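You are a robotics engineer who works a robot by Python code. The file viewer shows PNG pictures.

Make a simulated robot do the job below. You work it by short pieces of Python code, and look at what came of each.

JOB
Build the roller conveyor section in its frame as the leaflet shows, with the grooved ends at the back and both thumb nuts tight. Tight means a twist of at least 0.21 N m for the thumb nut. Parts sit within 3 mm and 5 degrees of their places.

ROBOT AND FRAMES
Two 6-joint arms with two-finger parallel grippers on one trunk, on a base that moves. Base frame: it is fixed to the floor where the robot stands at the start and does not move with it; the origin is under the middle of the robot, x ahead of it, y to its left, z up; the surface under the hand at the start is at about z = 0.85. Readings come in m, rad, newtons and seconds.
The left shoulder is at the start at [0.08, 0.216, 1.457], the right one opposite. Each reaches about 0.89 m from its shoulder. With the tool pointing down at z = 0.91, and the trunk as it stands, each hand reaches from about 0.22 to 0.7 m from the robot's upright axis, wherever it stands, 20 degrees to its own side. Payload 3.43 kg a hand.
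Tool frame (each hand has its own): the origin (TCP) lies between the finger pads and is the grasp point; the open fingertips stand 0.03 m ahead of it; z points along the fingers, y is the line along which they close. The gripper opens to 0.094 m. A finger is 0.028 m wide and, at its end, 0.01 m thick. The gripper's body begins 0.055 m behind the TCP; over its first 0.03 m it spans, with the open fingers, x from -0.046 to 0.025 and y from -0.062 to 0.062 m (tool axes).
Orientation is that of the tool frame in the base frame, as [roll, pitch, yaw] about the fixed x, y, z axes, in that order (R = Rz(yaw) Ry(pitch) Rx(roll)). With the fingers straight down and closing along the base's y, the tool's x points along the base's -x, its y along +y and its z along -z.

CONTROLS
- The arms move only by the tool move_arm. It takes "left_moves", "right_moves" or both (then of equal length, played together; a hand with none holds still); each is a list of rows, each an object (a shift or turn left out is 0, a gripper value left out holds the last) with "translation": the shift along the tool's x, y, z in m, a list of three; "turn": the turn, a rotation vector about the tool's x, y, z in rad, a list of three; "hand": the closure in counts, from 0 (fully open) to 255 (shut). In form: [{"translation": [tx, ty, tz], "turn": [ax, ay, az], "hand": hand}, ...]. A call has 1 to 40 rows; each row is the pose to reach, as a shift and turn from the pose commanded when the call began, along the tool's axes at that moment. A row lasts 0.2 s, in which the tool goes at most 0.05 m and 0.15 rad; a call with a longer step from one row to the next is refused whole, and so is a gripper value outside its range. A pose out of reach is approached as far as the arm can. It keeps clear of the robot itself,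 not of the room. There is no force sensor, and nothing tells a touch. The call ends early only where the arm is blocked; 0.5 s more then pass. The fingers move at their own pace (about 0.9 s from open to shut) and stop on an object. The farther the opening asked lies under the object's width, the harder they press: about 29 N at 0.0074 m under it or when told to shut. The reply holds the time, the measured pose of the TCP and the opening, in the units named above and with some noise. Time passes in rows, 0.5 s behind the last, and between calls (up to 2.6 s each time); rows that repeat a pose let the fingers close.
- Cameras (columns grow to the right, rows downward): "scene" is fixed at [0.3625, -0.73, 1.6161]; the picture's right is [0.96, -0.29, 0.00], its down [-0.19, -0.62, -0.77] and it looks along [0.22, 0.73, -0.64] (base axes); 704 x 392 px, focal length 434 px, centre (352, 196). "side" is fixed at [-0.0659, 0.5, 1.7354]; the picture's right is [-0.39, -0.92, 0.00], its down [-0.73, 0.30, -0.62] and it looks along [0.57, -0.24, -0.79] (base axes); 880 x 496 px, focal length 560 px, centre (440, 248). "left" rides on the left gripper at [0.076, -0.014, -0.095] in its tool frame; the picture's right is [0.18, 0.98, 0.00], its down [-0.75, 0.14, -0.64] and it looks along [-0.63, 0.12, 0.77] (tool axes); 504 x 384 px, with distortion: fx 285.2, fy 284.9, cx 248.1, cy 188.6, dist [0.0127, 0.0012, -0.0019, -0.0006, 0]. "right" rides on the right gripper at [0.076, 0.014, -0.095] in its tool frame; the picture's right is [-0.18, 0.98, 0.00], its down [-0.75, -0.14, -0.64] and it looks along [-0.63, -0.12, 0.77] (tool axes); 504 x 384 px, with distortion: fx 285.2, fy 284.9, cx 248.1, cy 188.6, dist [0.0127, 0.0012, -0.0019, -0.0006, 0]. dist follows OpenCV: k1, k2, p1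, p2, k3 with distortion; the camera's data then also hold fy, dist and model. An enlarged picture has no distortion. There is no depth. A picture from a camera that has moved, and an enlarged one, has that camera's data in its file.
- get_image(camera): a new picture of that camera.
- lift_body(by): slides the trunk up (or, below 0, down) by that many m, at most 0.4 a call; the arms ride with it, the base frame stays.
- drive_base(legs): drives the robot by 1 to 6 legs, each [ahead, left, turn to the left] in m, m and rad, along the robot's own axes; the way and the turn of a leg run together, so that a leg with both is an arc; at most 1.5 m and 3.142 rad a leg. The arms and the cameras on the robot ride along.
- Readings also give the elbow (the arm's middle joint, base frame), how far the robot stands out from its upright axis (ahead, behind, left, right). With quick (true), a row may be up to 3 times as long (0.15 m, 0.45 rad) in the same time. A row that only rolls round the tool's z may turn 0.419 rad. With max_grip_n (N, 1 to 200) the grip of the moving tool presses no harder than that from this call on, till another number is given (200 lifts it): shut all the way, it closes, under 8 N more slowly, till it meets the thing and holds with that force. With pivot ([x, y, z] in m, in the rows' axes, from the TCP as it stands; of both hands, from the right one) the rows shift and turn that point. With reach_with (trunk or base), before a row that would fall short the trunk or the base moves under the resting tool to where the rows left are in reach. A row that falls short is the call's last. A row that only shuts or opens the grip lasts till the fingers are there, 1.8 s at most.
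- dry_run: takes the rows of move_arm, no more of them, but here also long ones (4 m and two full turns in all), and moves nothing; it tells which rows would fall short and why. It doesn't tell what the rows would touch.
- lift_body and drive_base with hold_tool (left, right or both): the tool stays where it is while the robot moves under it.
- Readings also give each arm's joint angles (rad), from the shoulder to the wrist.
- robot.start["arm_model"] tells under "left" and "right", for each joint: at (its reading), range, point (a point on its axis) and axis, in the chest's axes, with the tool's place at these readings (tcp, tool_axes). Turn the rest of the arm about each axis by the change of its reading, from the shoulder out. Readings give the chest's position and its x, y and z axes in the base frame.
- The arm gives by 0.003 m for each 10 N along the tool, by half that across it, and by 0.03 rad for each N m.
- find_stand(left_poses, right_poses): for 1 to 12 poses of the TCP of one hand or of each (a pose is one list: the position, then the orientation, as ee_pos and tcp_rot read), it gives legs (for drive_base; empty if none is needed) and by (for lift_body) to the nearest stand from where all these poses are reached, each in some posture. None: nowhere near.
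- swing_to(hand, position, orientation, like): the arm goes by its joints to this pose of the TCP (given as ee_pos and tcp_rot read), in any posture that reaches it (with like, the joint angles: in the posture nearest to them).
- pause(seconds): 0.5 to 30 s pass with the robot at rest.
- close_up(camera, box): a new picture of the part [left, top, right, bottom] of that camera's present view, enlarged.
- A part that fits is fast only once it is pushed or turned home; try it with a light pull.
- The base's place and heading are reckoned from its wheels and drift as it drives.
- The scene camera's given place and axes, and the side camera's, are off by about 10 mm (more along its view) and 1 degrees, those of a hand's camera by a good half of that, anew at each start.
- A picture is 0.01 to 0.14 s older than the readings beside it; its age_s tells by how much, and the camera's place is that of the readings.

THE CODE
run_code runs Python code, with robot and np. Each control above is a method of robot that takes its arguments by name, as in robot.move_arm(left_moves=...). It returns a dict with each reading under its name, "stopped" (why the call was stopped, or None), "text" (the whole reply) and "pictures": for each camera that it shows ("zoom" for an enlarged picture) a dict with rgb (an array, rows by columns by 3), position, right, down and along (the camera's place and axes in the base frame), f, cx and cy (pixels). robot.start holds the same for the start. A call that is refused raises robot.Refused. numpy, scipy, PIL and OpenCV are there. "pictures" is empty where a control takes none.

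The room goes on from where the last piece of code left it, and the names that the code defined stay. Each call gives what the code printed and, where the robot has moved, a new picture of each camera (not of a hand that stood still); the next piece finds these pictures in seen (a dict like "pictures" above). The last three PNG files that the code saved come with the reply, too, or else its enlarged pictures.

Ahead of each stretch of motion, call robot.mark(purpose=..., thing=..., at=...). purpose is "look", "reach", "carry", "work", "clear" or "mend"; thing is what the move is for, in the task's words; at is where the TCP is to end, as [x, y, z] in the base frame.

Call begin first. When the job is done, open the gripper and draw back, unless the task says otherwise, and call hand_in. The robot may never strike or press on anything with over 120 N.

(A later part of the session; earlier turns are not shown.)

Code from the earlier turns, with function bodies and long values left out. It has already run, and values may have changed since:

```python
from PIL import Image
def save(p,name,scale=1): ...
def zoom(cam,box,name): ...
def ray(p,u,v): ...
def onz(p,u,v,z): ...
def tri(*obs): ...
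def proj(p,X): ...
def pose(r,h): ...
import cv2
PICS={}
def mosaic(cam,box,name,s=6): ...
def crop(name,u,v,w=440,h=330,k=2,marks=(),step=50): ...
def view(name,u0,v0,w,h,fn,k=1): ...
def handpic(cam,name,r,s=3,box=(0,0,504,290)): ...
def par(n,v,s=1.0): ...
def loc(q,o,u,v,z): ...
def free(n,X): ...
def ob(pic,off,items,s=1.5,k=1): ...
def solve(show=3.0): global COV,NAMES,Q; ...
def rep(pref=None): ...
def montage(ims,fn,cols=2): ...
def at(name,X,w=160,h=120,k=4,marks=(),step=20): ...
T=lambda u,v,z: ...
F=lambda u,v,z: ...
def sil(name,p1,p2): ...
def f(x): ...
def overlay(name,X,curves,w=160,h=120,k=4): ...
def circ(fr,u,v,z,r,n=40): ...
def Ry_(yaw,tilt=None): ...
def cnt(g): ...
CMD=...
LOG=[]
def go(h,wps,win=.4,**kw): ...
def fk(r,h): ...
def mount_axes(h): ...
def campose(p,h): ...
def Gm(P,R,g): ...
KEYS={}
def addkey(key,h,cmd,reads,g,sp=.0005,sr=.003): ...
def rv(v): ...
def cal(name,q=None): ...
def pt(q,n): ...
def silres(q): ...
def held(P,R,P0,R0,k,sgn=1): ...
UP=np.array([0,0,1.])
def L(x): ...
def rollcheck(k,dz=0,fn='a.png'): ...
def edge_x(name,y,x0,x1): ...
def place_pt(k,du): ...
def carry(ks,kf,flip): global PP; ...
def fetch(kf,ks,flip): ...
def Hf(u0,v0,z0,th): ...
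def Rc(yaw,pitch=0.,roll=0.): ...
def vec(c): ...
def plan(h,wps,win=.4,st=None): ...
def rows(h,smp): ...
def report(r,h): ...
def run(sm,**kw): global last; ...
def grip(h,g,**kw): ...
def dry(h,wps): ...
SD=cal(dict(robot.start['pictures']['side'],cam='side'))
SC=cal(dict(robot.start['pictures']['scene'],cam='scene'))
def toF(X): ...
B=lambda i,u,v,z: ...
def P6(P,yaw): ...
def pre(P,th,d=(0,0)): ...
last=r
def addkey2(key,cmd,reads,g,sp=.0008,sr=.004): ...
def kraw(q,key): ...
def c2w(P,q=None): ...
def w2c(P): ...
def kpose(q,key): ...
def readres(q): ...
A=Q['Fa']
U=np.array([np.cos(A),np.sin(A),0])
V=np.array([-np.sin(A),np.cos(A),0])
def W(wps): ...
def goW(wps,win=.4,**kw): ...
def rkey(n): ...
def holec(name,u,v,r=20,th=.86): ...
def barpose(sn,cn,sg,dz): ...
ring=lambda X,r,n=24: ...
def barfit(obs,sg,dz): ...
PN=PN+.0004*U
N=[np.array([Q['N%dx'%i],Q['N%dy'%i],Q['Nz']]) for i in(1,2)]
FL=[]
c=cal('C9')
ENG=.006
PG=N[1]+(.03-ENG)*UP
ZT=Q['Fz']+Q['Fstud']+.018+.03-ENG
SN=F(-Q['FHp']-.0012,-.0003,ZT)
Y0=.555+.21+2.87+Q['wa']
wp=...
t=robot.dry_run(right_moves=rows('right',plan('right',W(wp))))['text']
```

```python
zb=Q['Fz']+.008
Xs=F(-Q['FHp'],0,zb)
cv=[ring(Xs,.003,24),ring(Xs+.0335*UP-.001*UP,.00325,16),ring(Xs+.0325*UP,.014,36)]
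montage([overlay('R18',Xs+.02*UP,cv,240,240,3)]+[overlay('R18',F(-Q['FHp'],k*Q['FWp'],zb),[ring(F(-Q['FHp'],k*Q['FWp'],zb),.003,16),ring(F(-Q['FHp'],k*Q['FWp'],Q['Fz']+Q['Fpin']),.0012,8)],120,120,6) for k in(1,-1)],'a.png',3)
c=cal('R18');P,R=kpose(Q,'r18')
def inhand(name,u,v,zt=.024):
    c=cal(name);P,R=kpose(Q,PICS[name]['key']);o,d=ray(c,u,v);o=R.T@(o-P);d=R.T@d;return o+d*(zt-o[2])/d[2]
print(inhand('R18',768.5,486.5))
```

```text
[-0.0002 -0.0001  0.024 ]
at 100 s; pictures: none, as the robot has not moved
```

View /workdir/runs/start0/a.png

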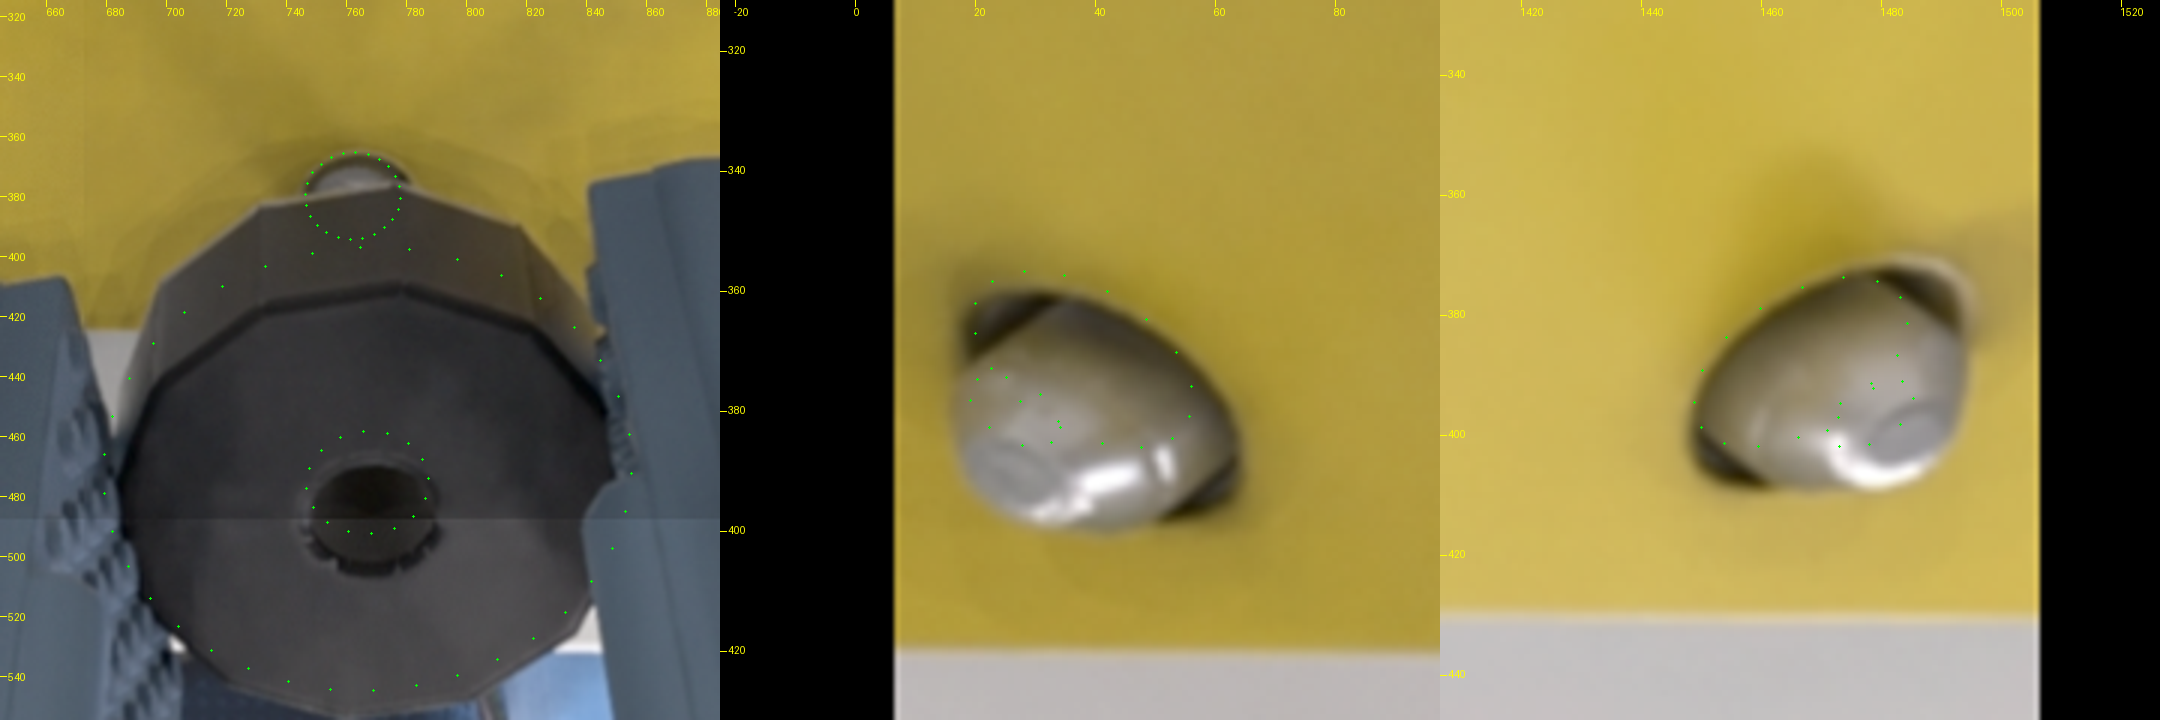

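```python
SN=SN+.0002*U
goW([dict(P=SN-.0015*UP,v=.015)])
def nutlook(sg,tag,dz=None,fn='b.png'):
    X=F(sg*Q['FHp'],0,Q['Fz']+.008)
    for cam,n in (('side','S'+tag),('scene','C'+tag)):
        c=proj({'side':SD,'scene':SC}[cam],X+.018*UP);mosaic(cam,[int(c[0])-30,int(c[1])-30,int(c[0])+30,int(c[1])+30],n)
    top=X+(.018+dz)*UP
    cv=[ring(top,.014,36),ring(top,.00325,12),ring(top-.012*UP,.014,24)]
    montage([overlay(n+tag,X+.016*UP,cv,160,160,4) for n in 'SC'],fn)
nutlook(-1,'19',.0075)
rkey('R19');print(campose(PICS['R19'],'right')[0]-CMD['right']['P'],campose(PICS['R18'],'right')[0]-KEYS['r18']['P'])
montage([Image.fromarray(PICS[n]['rgb'][250:600,600:950]).resize((700,700)) for n in('R18','R19')],'a.png')
print(last['right_elbow'],LOG[-2][2]['right_elbow'])
```

```text
right t=101.5 P [0.4316 0.0934 0.9676] err mm [-2.6 -1.7 -0.5] rot mrad [-0.5 -0.3 -8.4] gap 0.0258 j [-0.202, -0.012, 0.0, 1.948, -0.002, -1.937, -2.873] chest [0.0008, 0.0001, 1.4562] stopped None
[-0.0024 -0.0002 -0.    ] [-0.0019 -0.0016 -0.0016]
[0.204, -0.1187, 1.0943] [0.2083, -0.1162, 1.095]
at 101 s; pictures: scene, right, side, b.png, a.png
```

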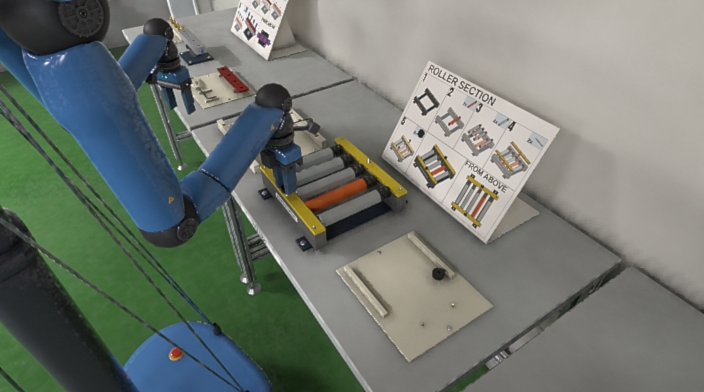

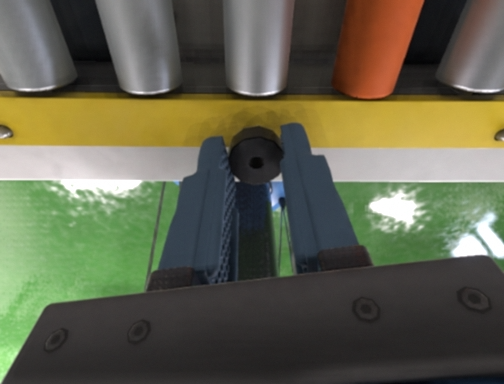

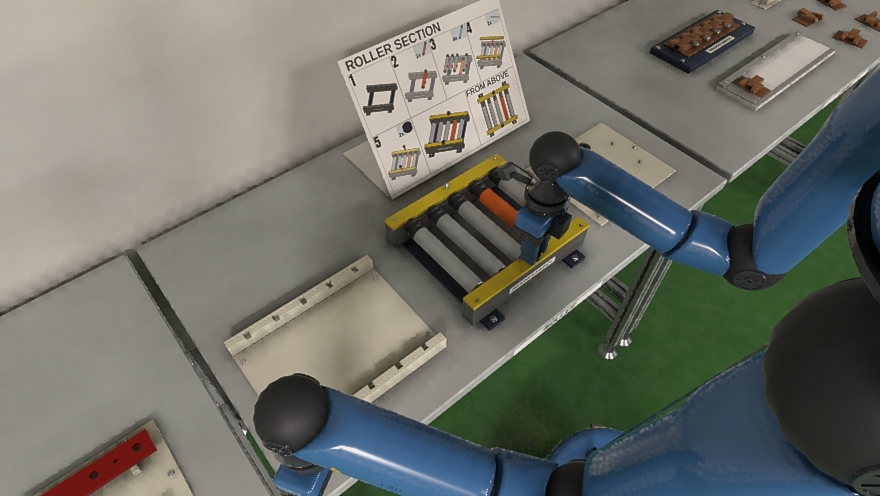

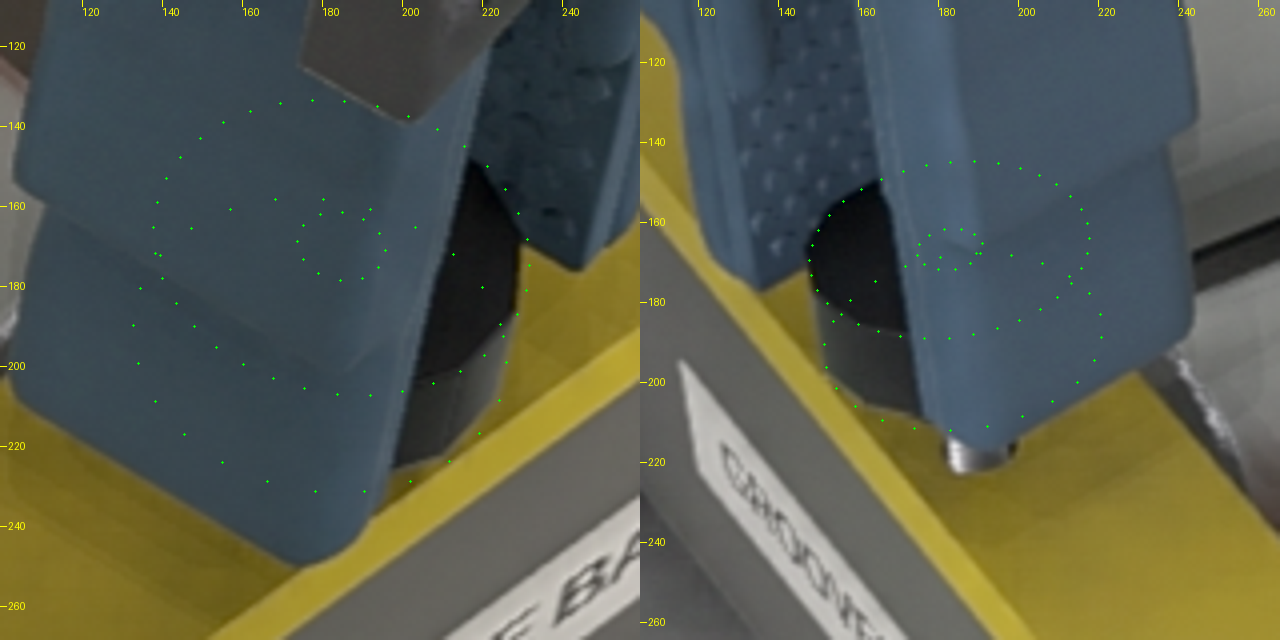

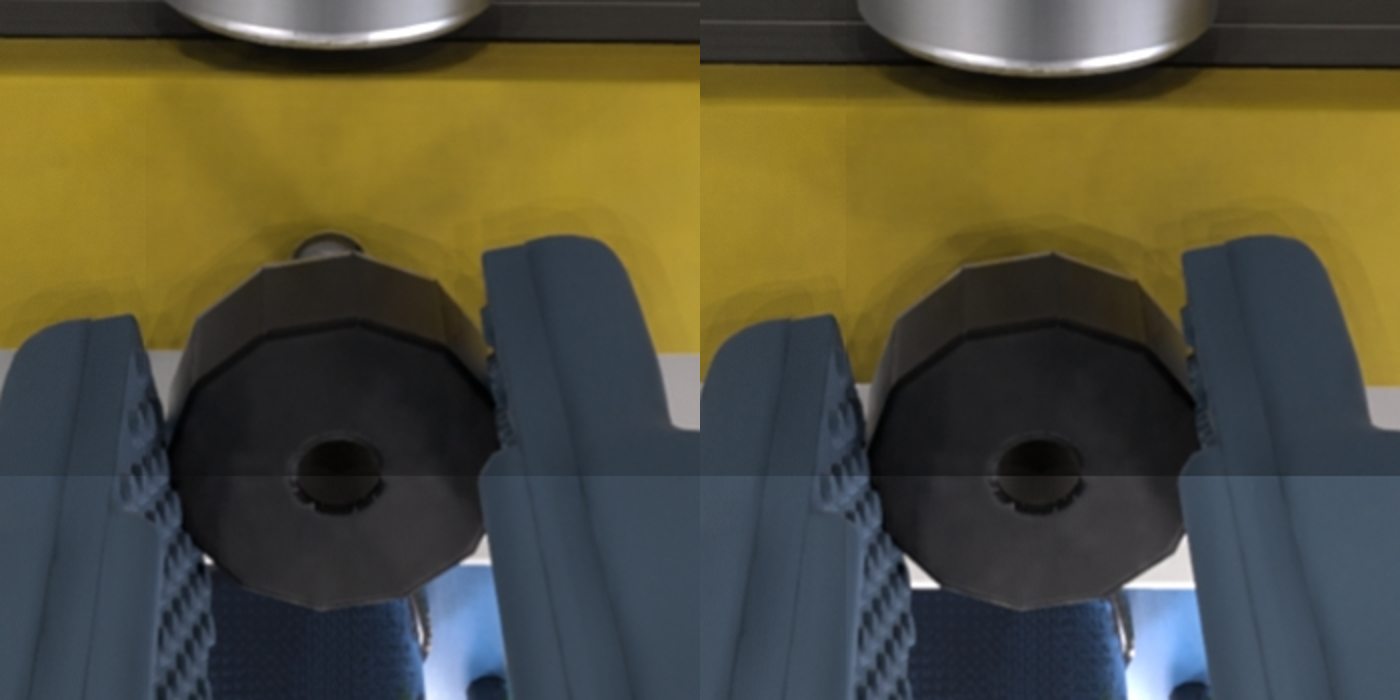

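```python
def shift(n0,n1,X,r=45):
    """image shift of the patch round world point X between two mosaics of one fixed camera"""
    c0,c1=cal(n0),cal(n1);a=proj(c0,X).round().astype(int);off=np.array([c1['cx']-c0['cx'],c1['cy']-c0['cy']]);b=(a+off).round().astype(int)
    def feat(im):
        im=im.astype(np.float32);return im/(im.sum(2,keepdims=True)+30)
    t=feat(c0['rgb'])[a[1]-r:a[1]+r,a[0]-r:a[0]+r];m=30
    s=feat(c1['rgb'])[b[1]-r-m:b[1]+r+m,b[0]-r-m:b[0]+r+m]
    d=cv2.matchTemplate(s,t,cv2.TM_SQDIFF);j,i=np.unravel_index(d.argmin(),d.shape)
    sub=lambda p,q,w:.5*(p-w)/(p-2*q+w)
    return np.array([i-m+sub(d[j,i-1],d[j,i],d[j,i+1]),j-m+sub(d[j-1,i],d[j,i],d[j+1,i])])+b-a-off
def disp(t0,t1,X,Xc=None,r=22):
    Xc=X if Xc is None else Xc
    ds=[shift('S'+t0,'S'+t1,X,r),shift('C'+t0,'C'+t1,Xc,r)]
    J=np.vstack([np.array([(proj(cal(n+t0),Y+.001*e)-proj(cal(n+t0),Y)) for e in (U,V,UP)]).T for n,Y in (('S',X),('C',Xc))])
    x=np.linalg.lstsq(J,np.r_[ds[0],ds[1]],rcond=None)[0];return x.round(2),(J@x-np.r_[ds[0],ds[1]]).round(1)
XS=onz(cal('S18'),226,280,.945);XC=onz(cal('C18'),115,152,.945)
print(disp('18','19',XS,XC))
goW([dict(P=SN-.004*UP,v=.01)])
nutlook(-1,'20',.0055)
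print(disp('19','20',XS-.007*UP,XC-.007*UP))
```

```text
(array([ 0.31,  0.96, -6.47]), array([ 0.1,  0.1,  0.2, -0.2]))
right t=102.4 P [0.4312 0.0941 0.9649] err mm [-3.  -1.  -0.7] rot mrad [-0.5 -0.3 -8.4] gap 0.0258 j [-0.201, -0.014, 0.0, 1.943, -0.002, -1.93, -2.875] chest [0.0009, 0.0001, 1.4562] stopped None
(array([ 0.32, -0.6 , -2.39]), array([ 0.1,  0.1,  0.1, -0.1]))
at 102 s; pictures: scene, side, b.png
```

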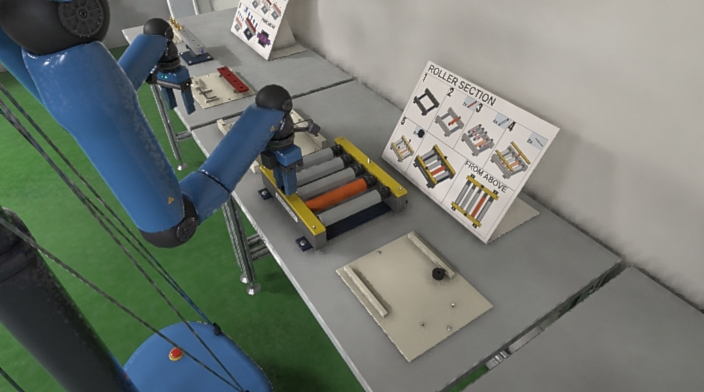

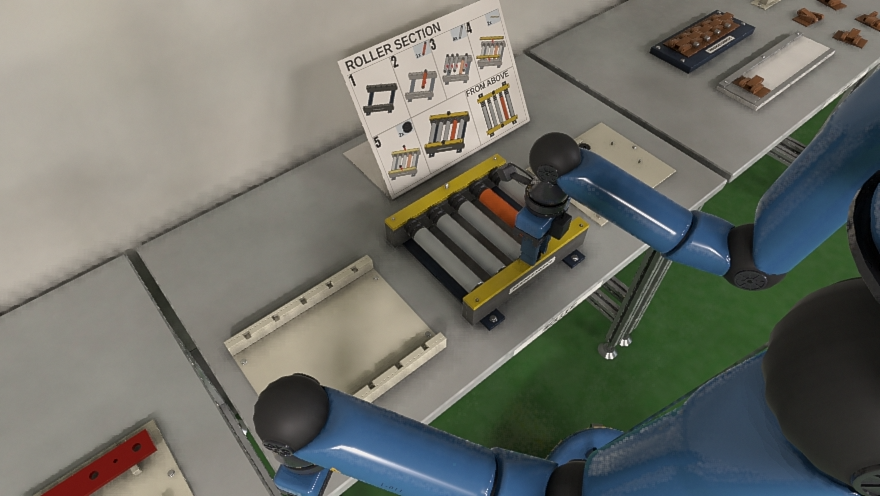

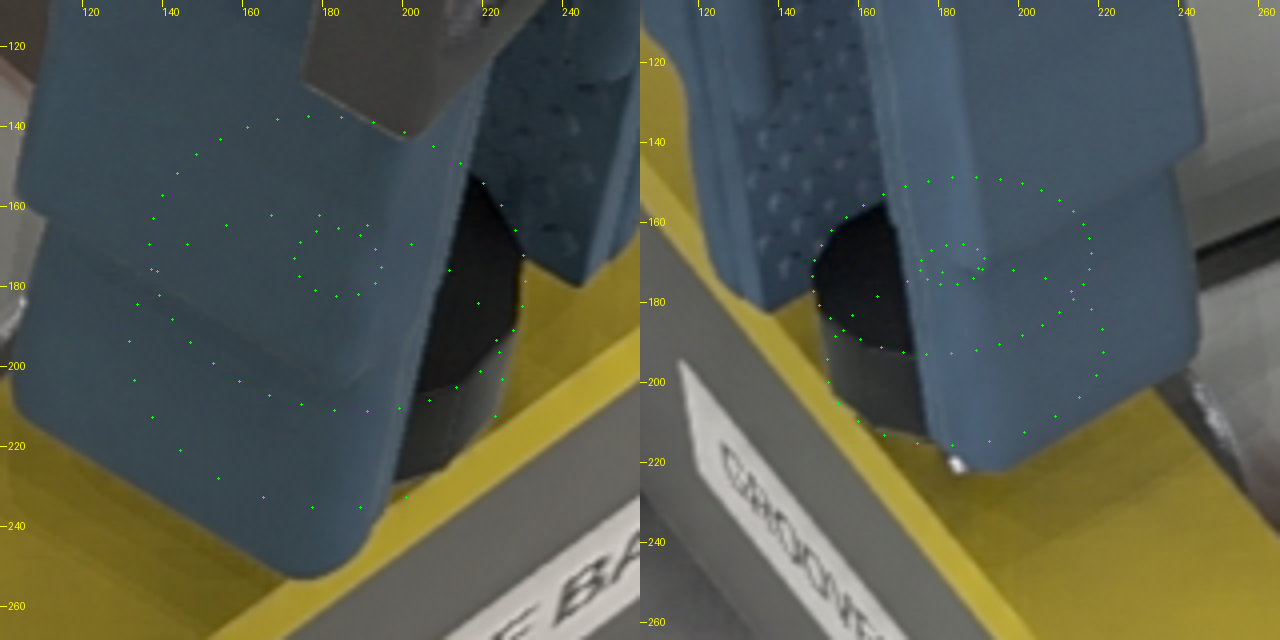

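```python
goW([dict(P=SN-.007*UP,v=.01)])
nutlook(-1,'21',.0027)
print(disp('20','21',XS-.009*UP,XC-.009*UP))
rkey('R21');montage([Image.fromarray(PICS[n]['rgb'][250:600,600:950]).resize((700,700)) for n in('R19','R21')],'a.png')
```

```text
right t=103.4 P [0.4318 0.0933 0.9629] err mm [-2.4 -1.8  0.3] rot mrad [-1.5  1.5 -8.4] gap 0.0257 j [-0.201, -0.014, 0.0, 1.934, -0.002, -1.922, -2.875] chest [0.0009, -0.0001, 1.4562] stopped None
(array([ 0.71,  0.06, -2.82]), array([ 0.1,  0.1,  0.1, -0.1]))
at 103 s; pictures: scene, side, b.png, a.png
```

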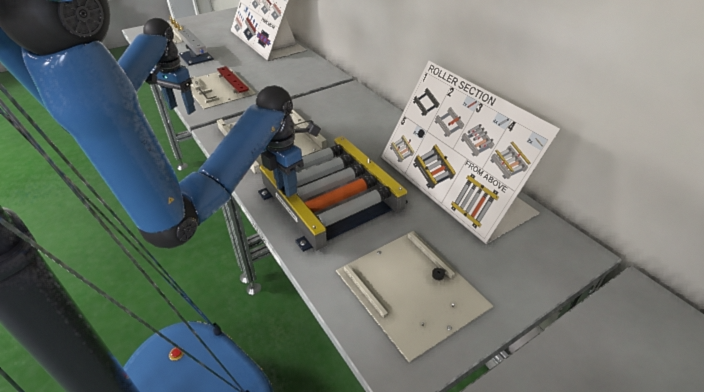

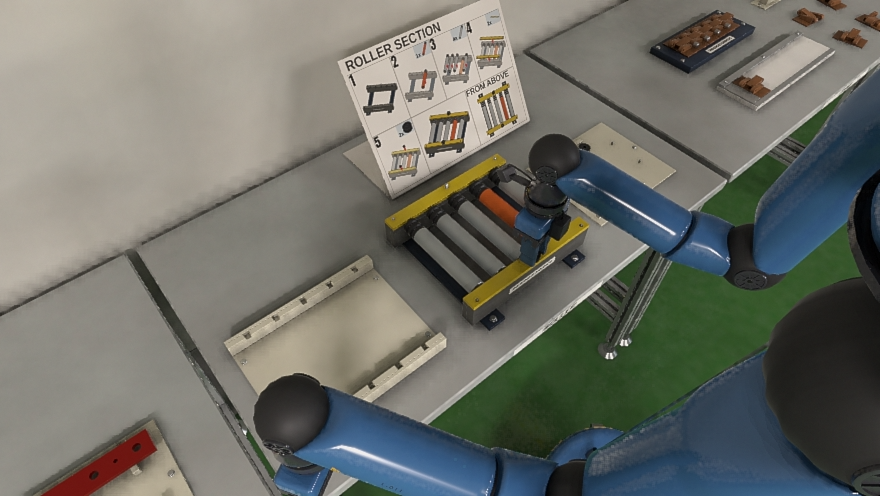

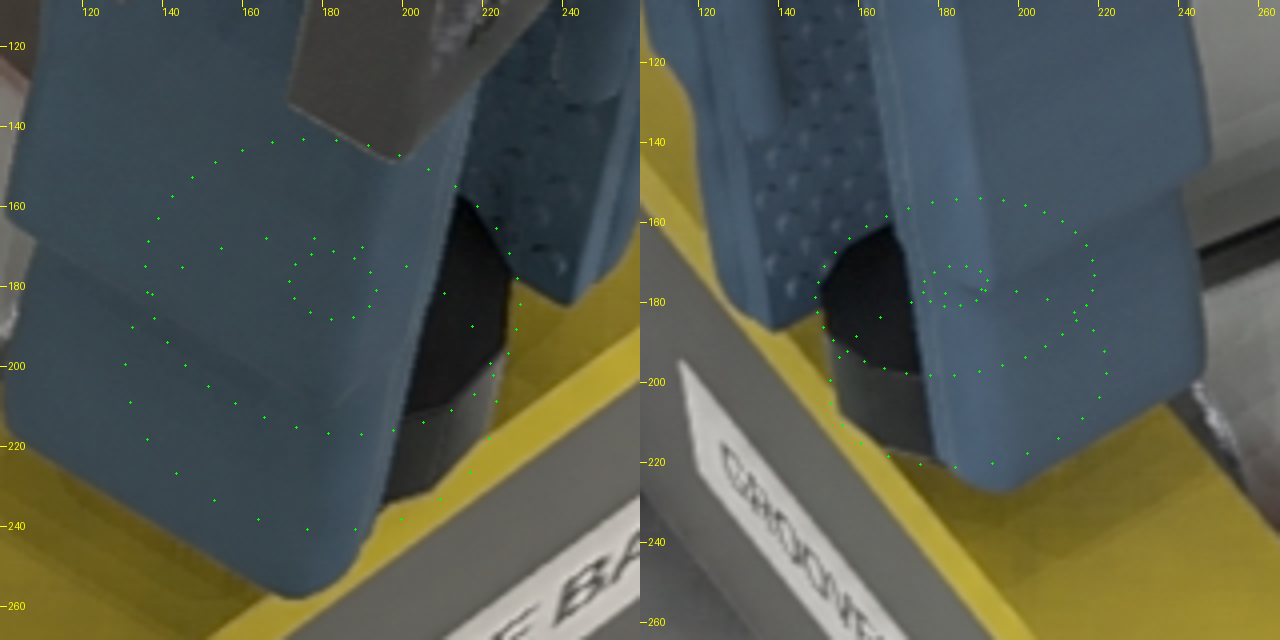

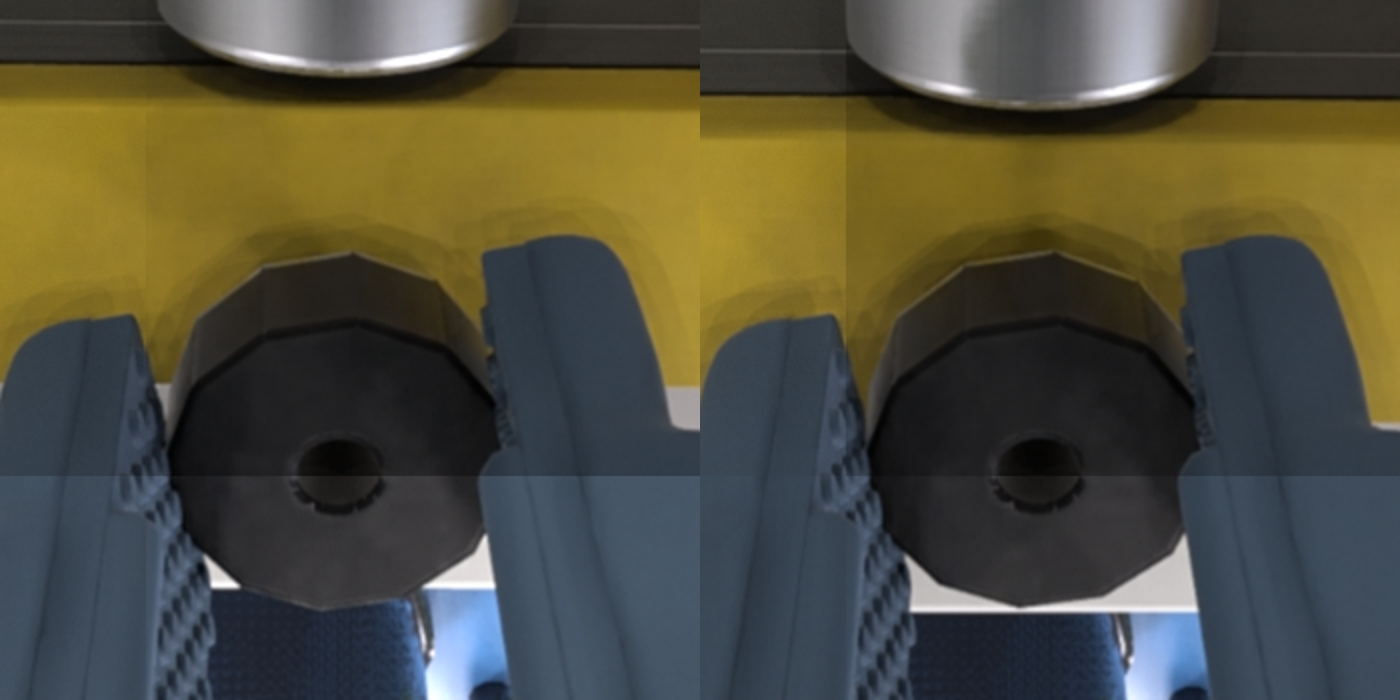

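```python
robot.mark(purpose='work',thing='thumb nut',at=L(SN-.009*UP))
goW([dict(P=SN-.009*UP,v=.01)])
nutlook(-1,'22',.0027)
print(disp('21','22',XS-.012*UP,XC-.012*UP))
rkey('R22');montage([Image.fromarray(PICS[n]['rgb'][250:600,600:950]).resize((700,700)) for n in('R21','R22')],'a.png')
```

```text
right t=104.1 P [0.4318 0.0933 0.9629] err mm [-2.4 -1.8  2.3] rot mrad [-0.5 -0.3 -6.4] gap 0.0257 j [-0.201, -0.014, 0.0, 1.932, -0.002, -1.92, -2.876] chest [-0.0, 0.0003, 1.4567] stopped None
(array([-0.02, -0.02, -0.01]), array([-0., -0., -0.,  0.]))
at 104 s; pictures: scene, side, b.png, a.png
```

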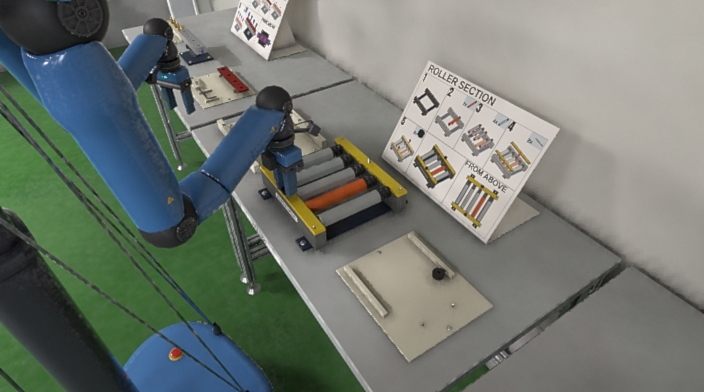

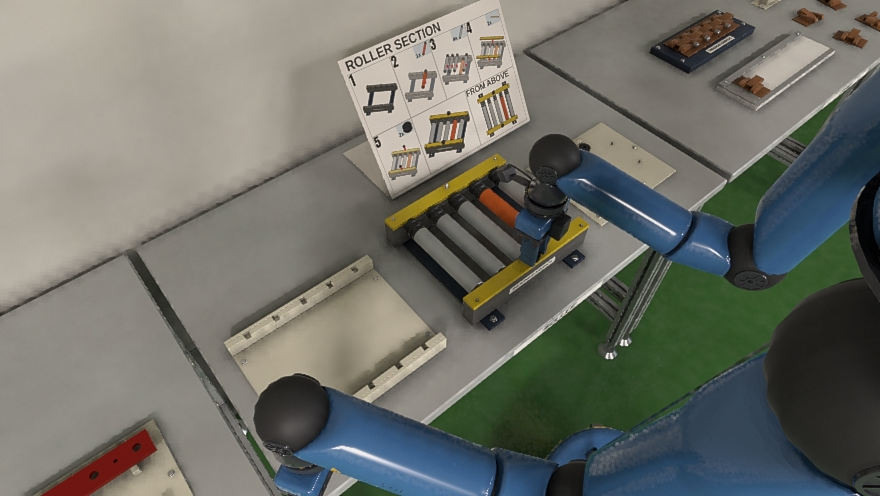

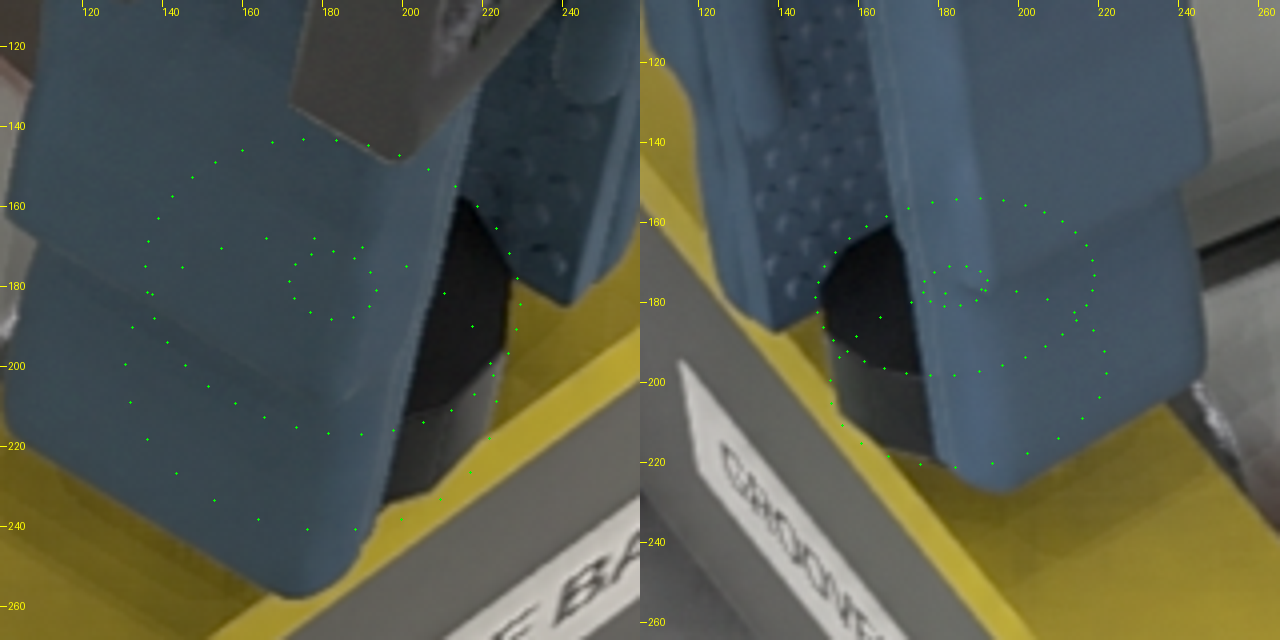

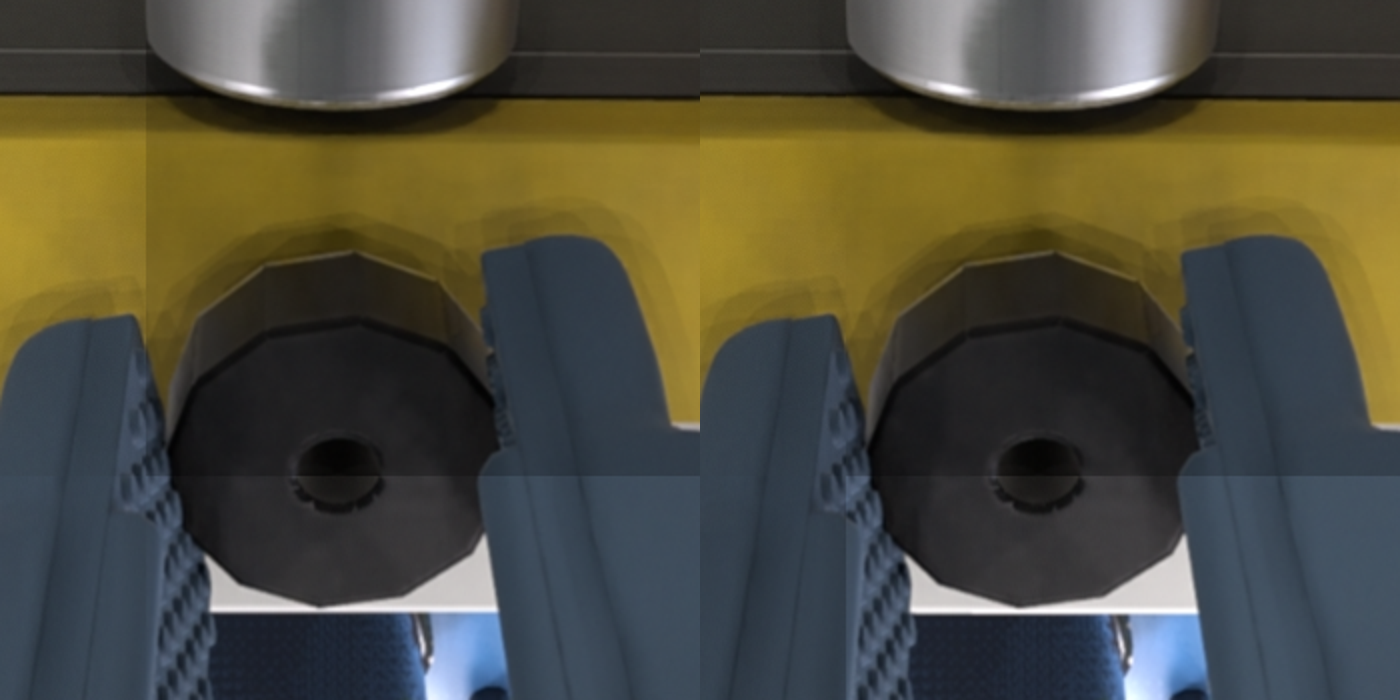

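```python
def roll(dyaw,g=None,w=2.0,win=.3,**kw):
    c=CMD['right'];s=plan('right',[dict(yaw=c['yaw']+dyaw,w=w)],win)
    s[:,:3]=c['P']
    if g is not None: s[:,4]=g
    return run({'right':s},**kw)
_rows=rows
def rows(h,smp):
    o=_rows(h,smp)
    for r_ in o: r_['translation']=[round(x,7)+0. for x in r_['translation']];r_['turn']=[round(x,7)+0. for x in r_['turn']]
    return o
ST=np.radians(330)
roll(-ST,g=0.,max_grip_n=18)
nutlook(-1,'23',.0017)
rkey('R23');montage([Image.fromarray(PICS[n]['rgb'][250:600,600:950]).resize((700,700)) for n in('R22','R23')],'a.png')
```

```text
right t=107.7 P [0.4299 0.0929 0.9623] err mm [-4.3 -2.2  1.7] rot mrad [-2.2 -1.7 -4. ] gap 0.0257 j [-0.202, -0.014, 0.0, 1.93, -0.005, -1.918, 2.882] chest [0.0003, 0.0005, 1.4566] stopped None
at 108 s; pictures: scene, right, side, b.png, a.png
```

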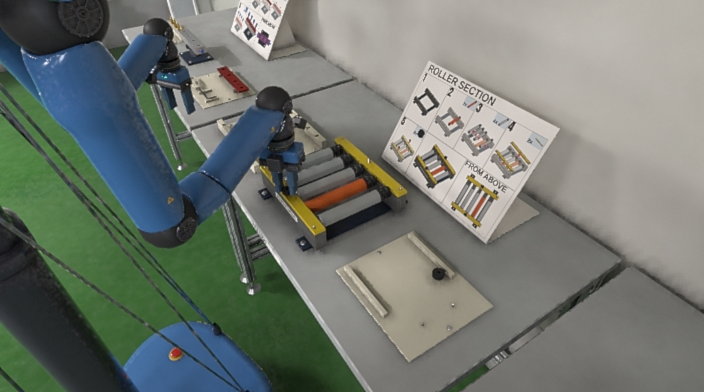

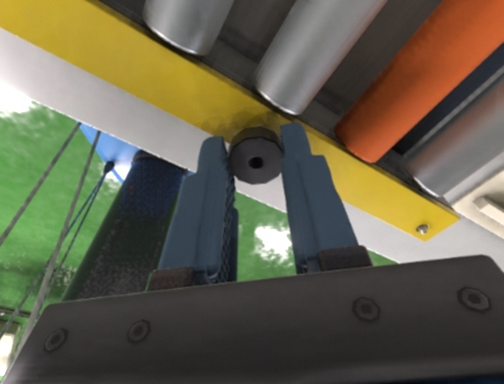

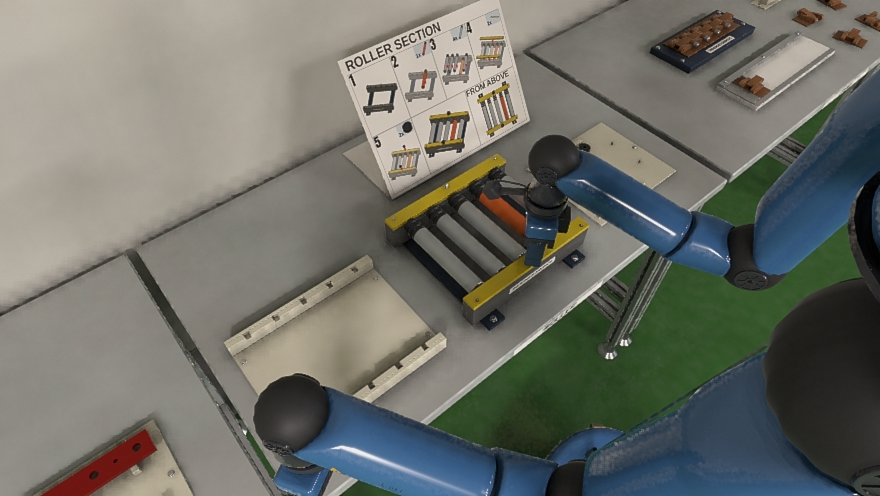

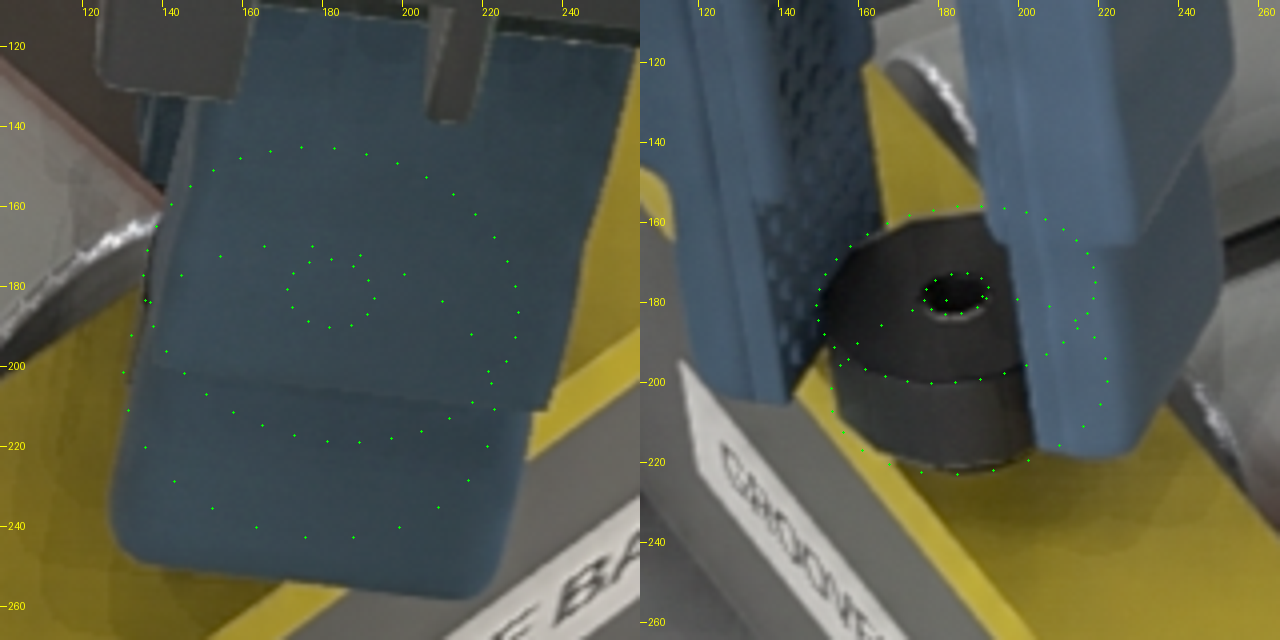

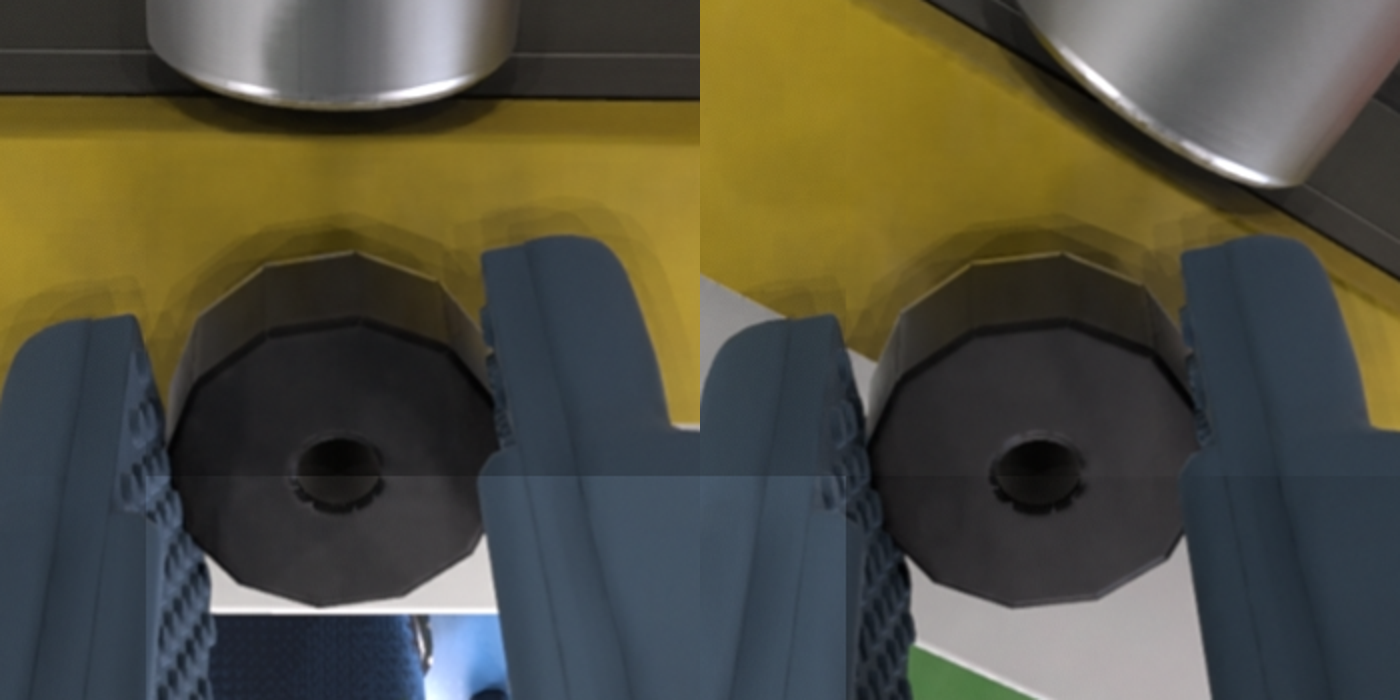

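```python
def rollsmp(st,dyaw,w=2.0,win=.3):
    s=plan('right',[dict(yaw=st['yaw']+dyaw,w=w)],win,st);s[:,:3]=st['P'];return s
def state(s): return dict(P=s[:3].copy(),yaw=s[3],g=s[4],pitch=s[5],roll=s[6])
def windback(dP,dyaw=None,g=.036):
    s0=vec(CMD['right']);s0[4]=g;s1=s0.copy();s1[:3]+=dP
    return np.vstack([s0,s1,rollsmp(state(s1),ST if dyaw is None else dyaw)])
run({'right':windback(-.002*UP+.0005*U)})
nutlook(-1,'24',.0018)
rkey('R24');montage([Image.fromarray(PICS[n]['rgb'][250:600,600:950]).resize((700,700)) for n in('R22','R24')],'a.png')
```

```text
right t=111.9 P [0.433  0.0933 0.9568] err mm [-1.7 -1.9 -1.8] rot mrad [-4.9 -4.9  3.6] gap 0.0366 j [-0.201, -0.016, 0.0, 1.922, -0.007, -1.904, -2.885] chest [0.0004, -0.0005, 1.4565] stopped None
at 112 s; pictures: scene, right, side, b.png, a.png
```

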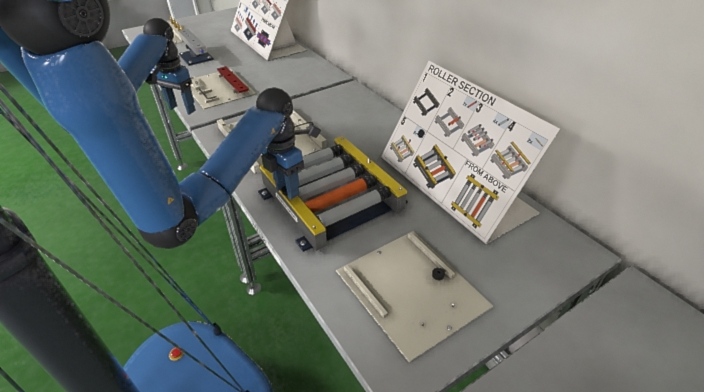

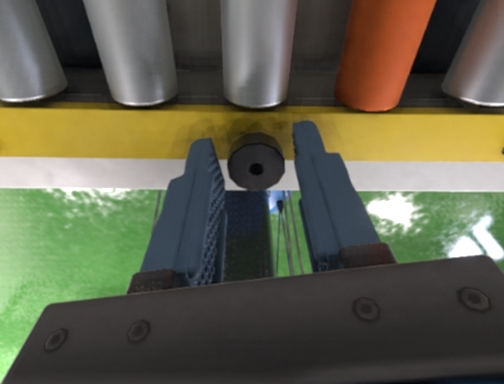

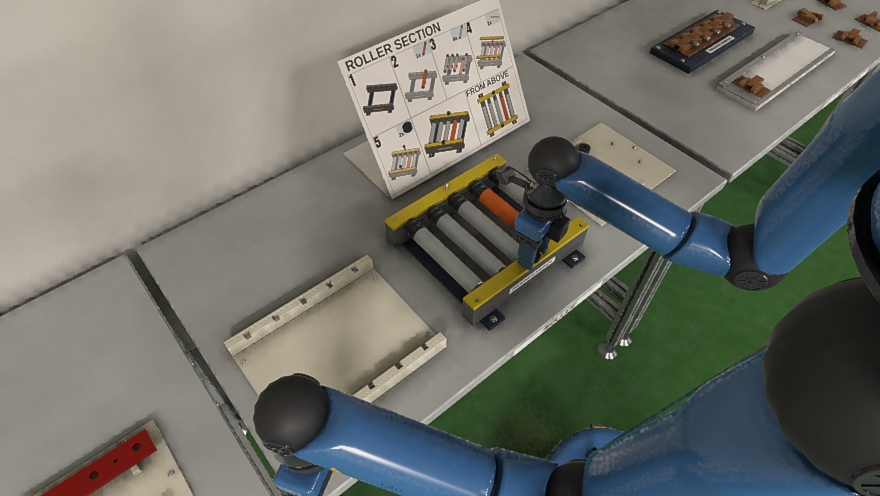

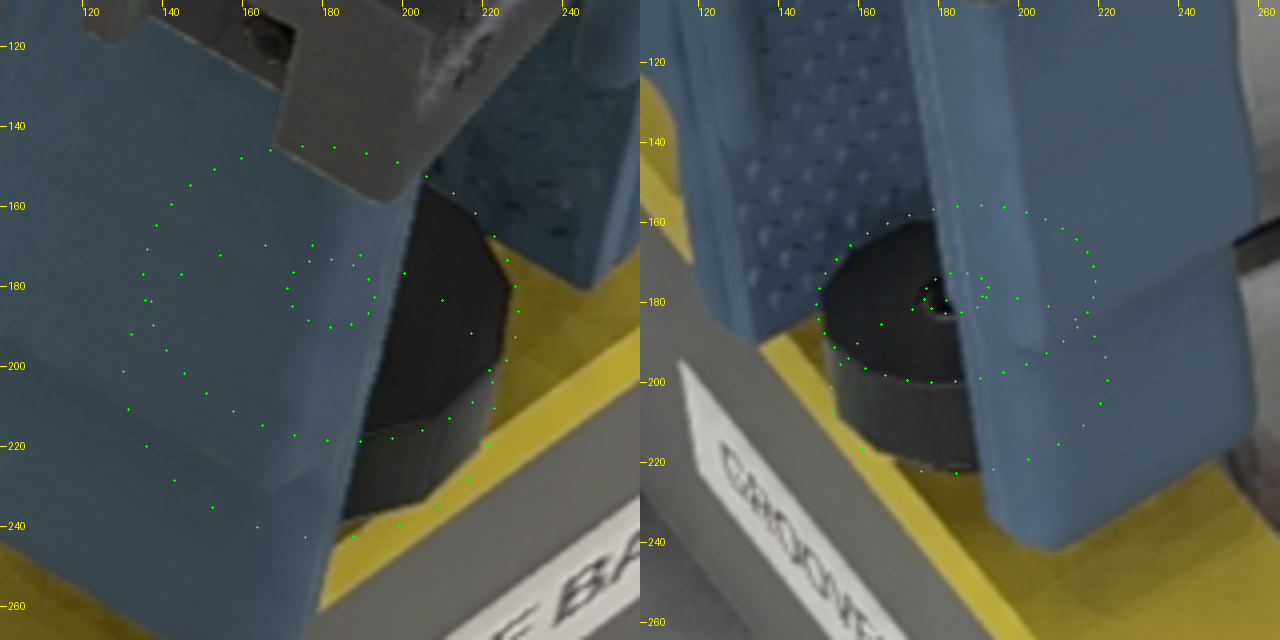

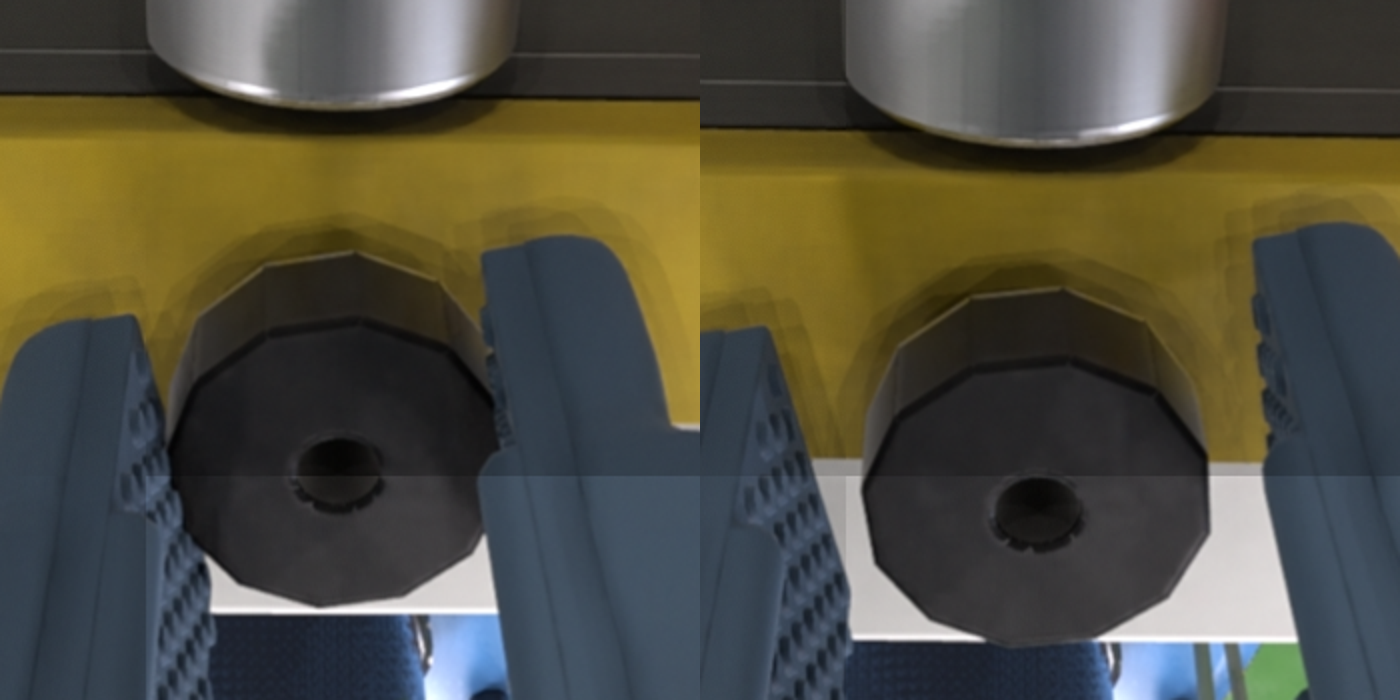

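```python
def stroke(dyaw,w=2.0):
    s0=vec(CMD['right']);s0[4]=0.
    return np.vstack([s0,rollsmp(state(s0),dyaw,w)])
run({'right':stroke(-ST)})
nutlook(-1,'25',.0008)
rkey('R25');montage([Image.fromarray(PICS[n]['rgb'][250:600,600:950]).resize((700,700)) for n in('R23','R25')],'a.png')
X=F(-Q['FHp'],0,Q['Fz']+.008+.0197);print(shift('C23','C25',X,9),proj(cal('C25'),X-.001*UP)-proj(cal('C25'),X))
```

```text
right t=117.0 P [0.4324 0.094  0.956 ] err mm [-2.3 -1.2 -2.6] rot mrad [-2.5 -0.3 -6. ] gap 0.0264 j [-0.202, -0.017, 0.0, 1.92, -0.003, -1.902, 2.887] chest [0.0008, -0.0004, 1.4564] stopped None
[0.2055 1.9122] [0.2797 1.9087]
at 117 s; pictures: scene, right, side, b.png, a.png
```

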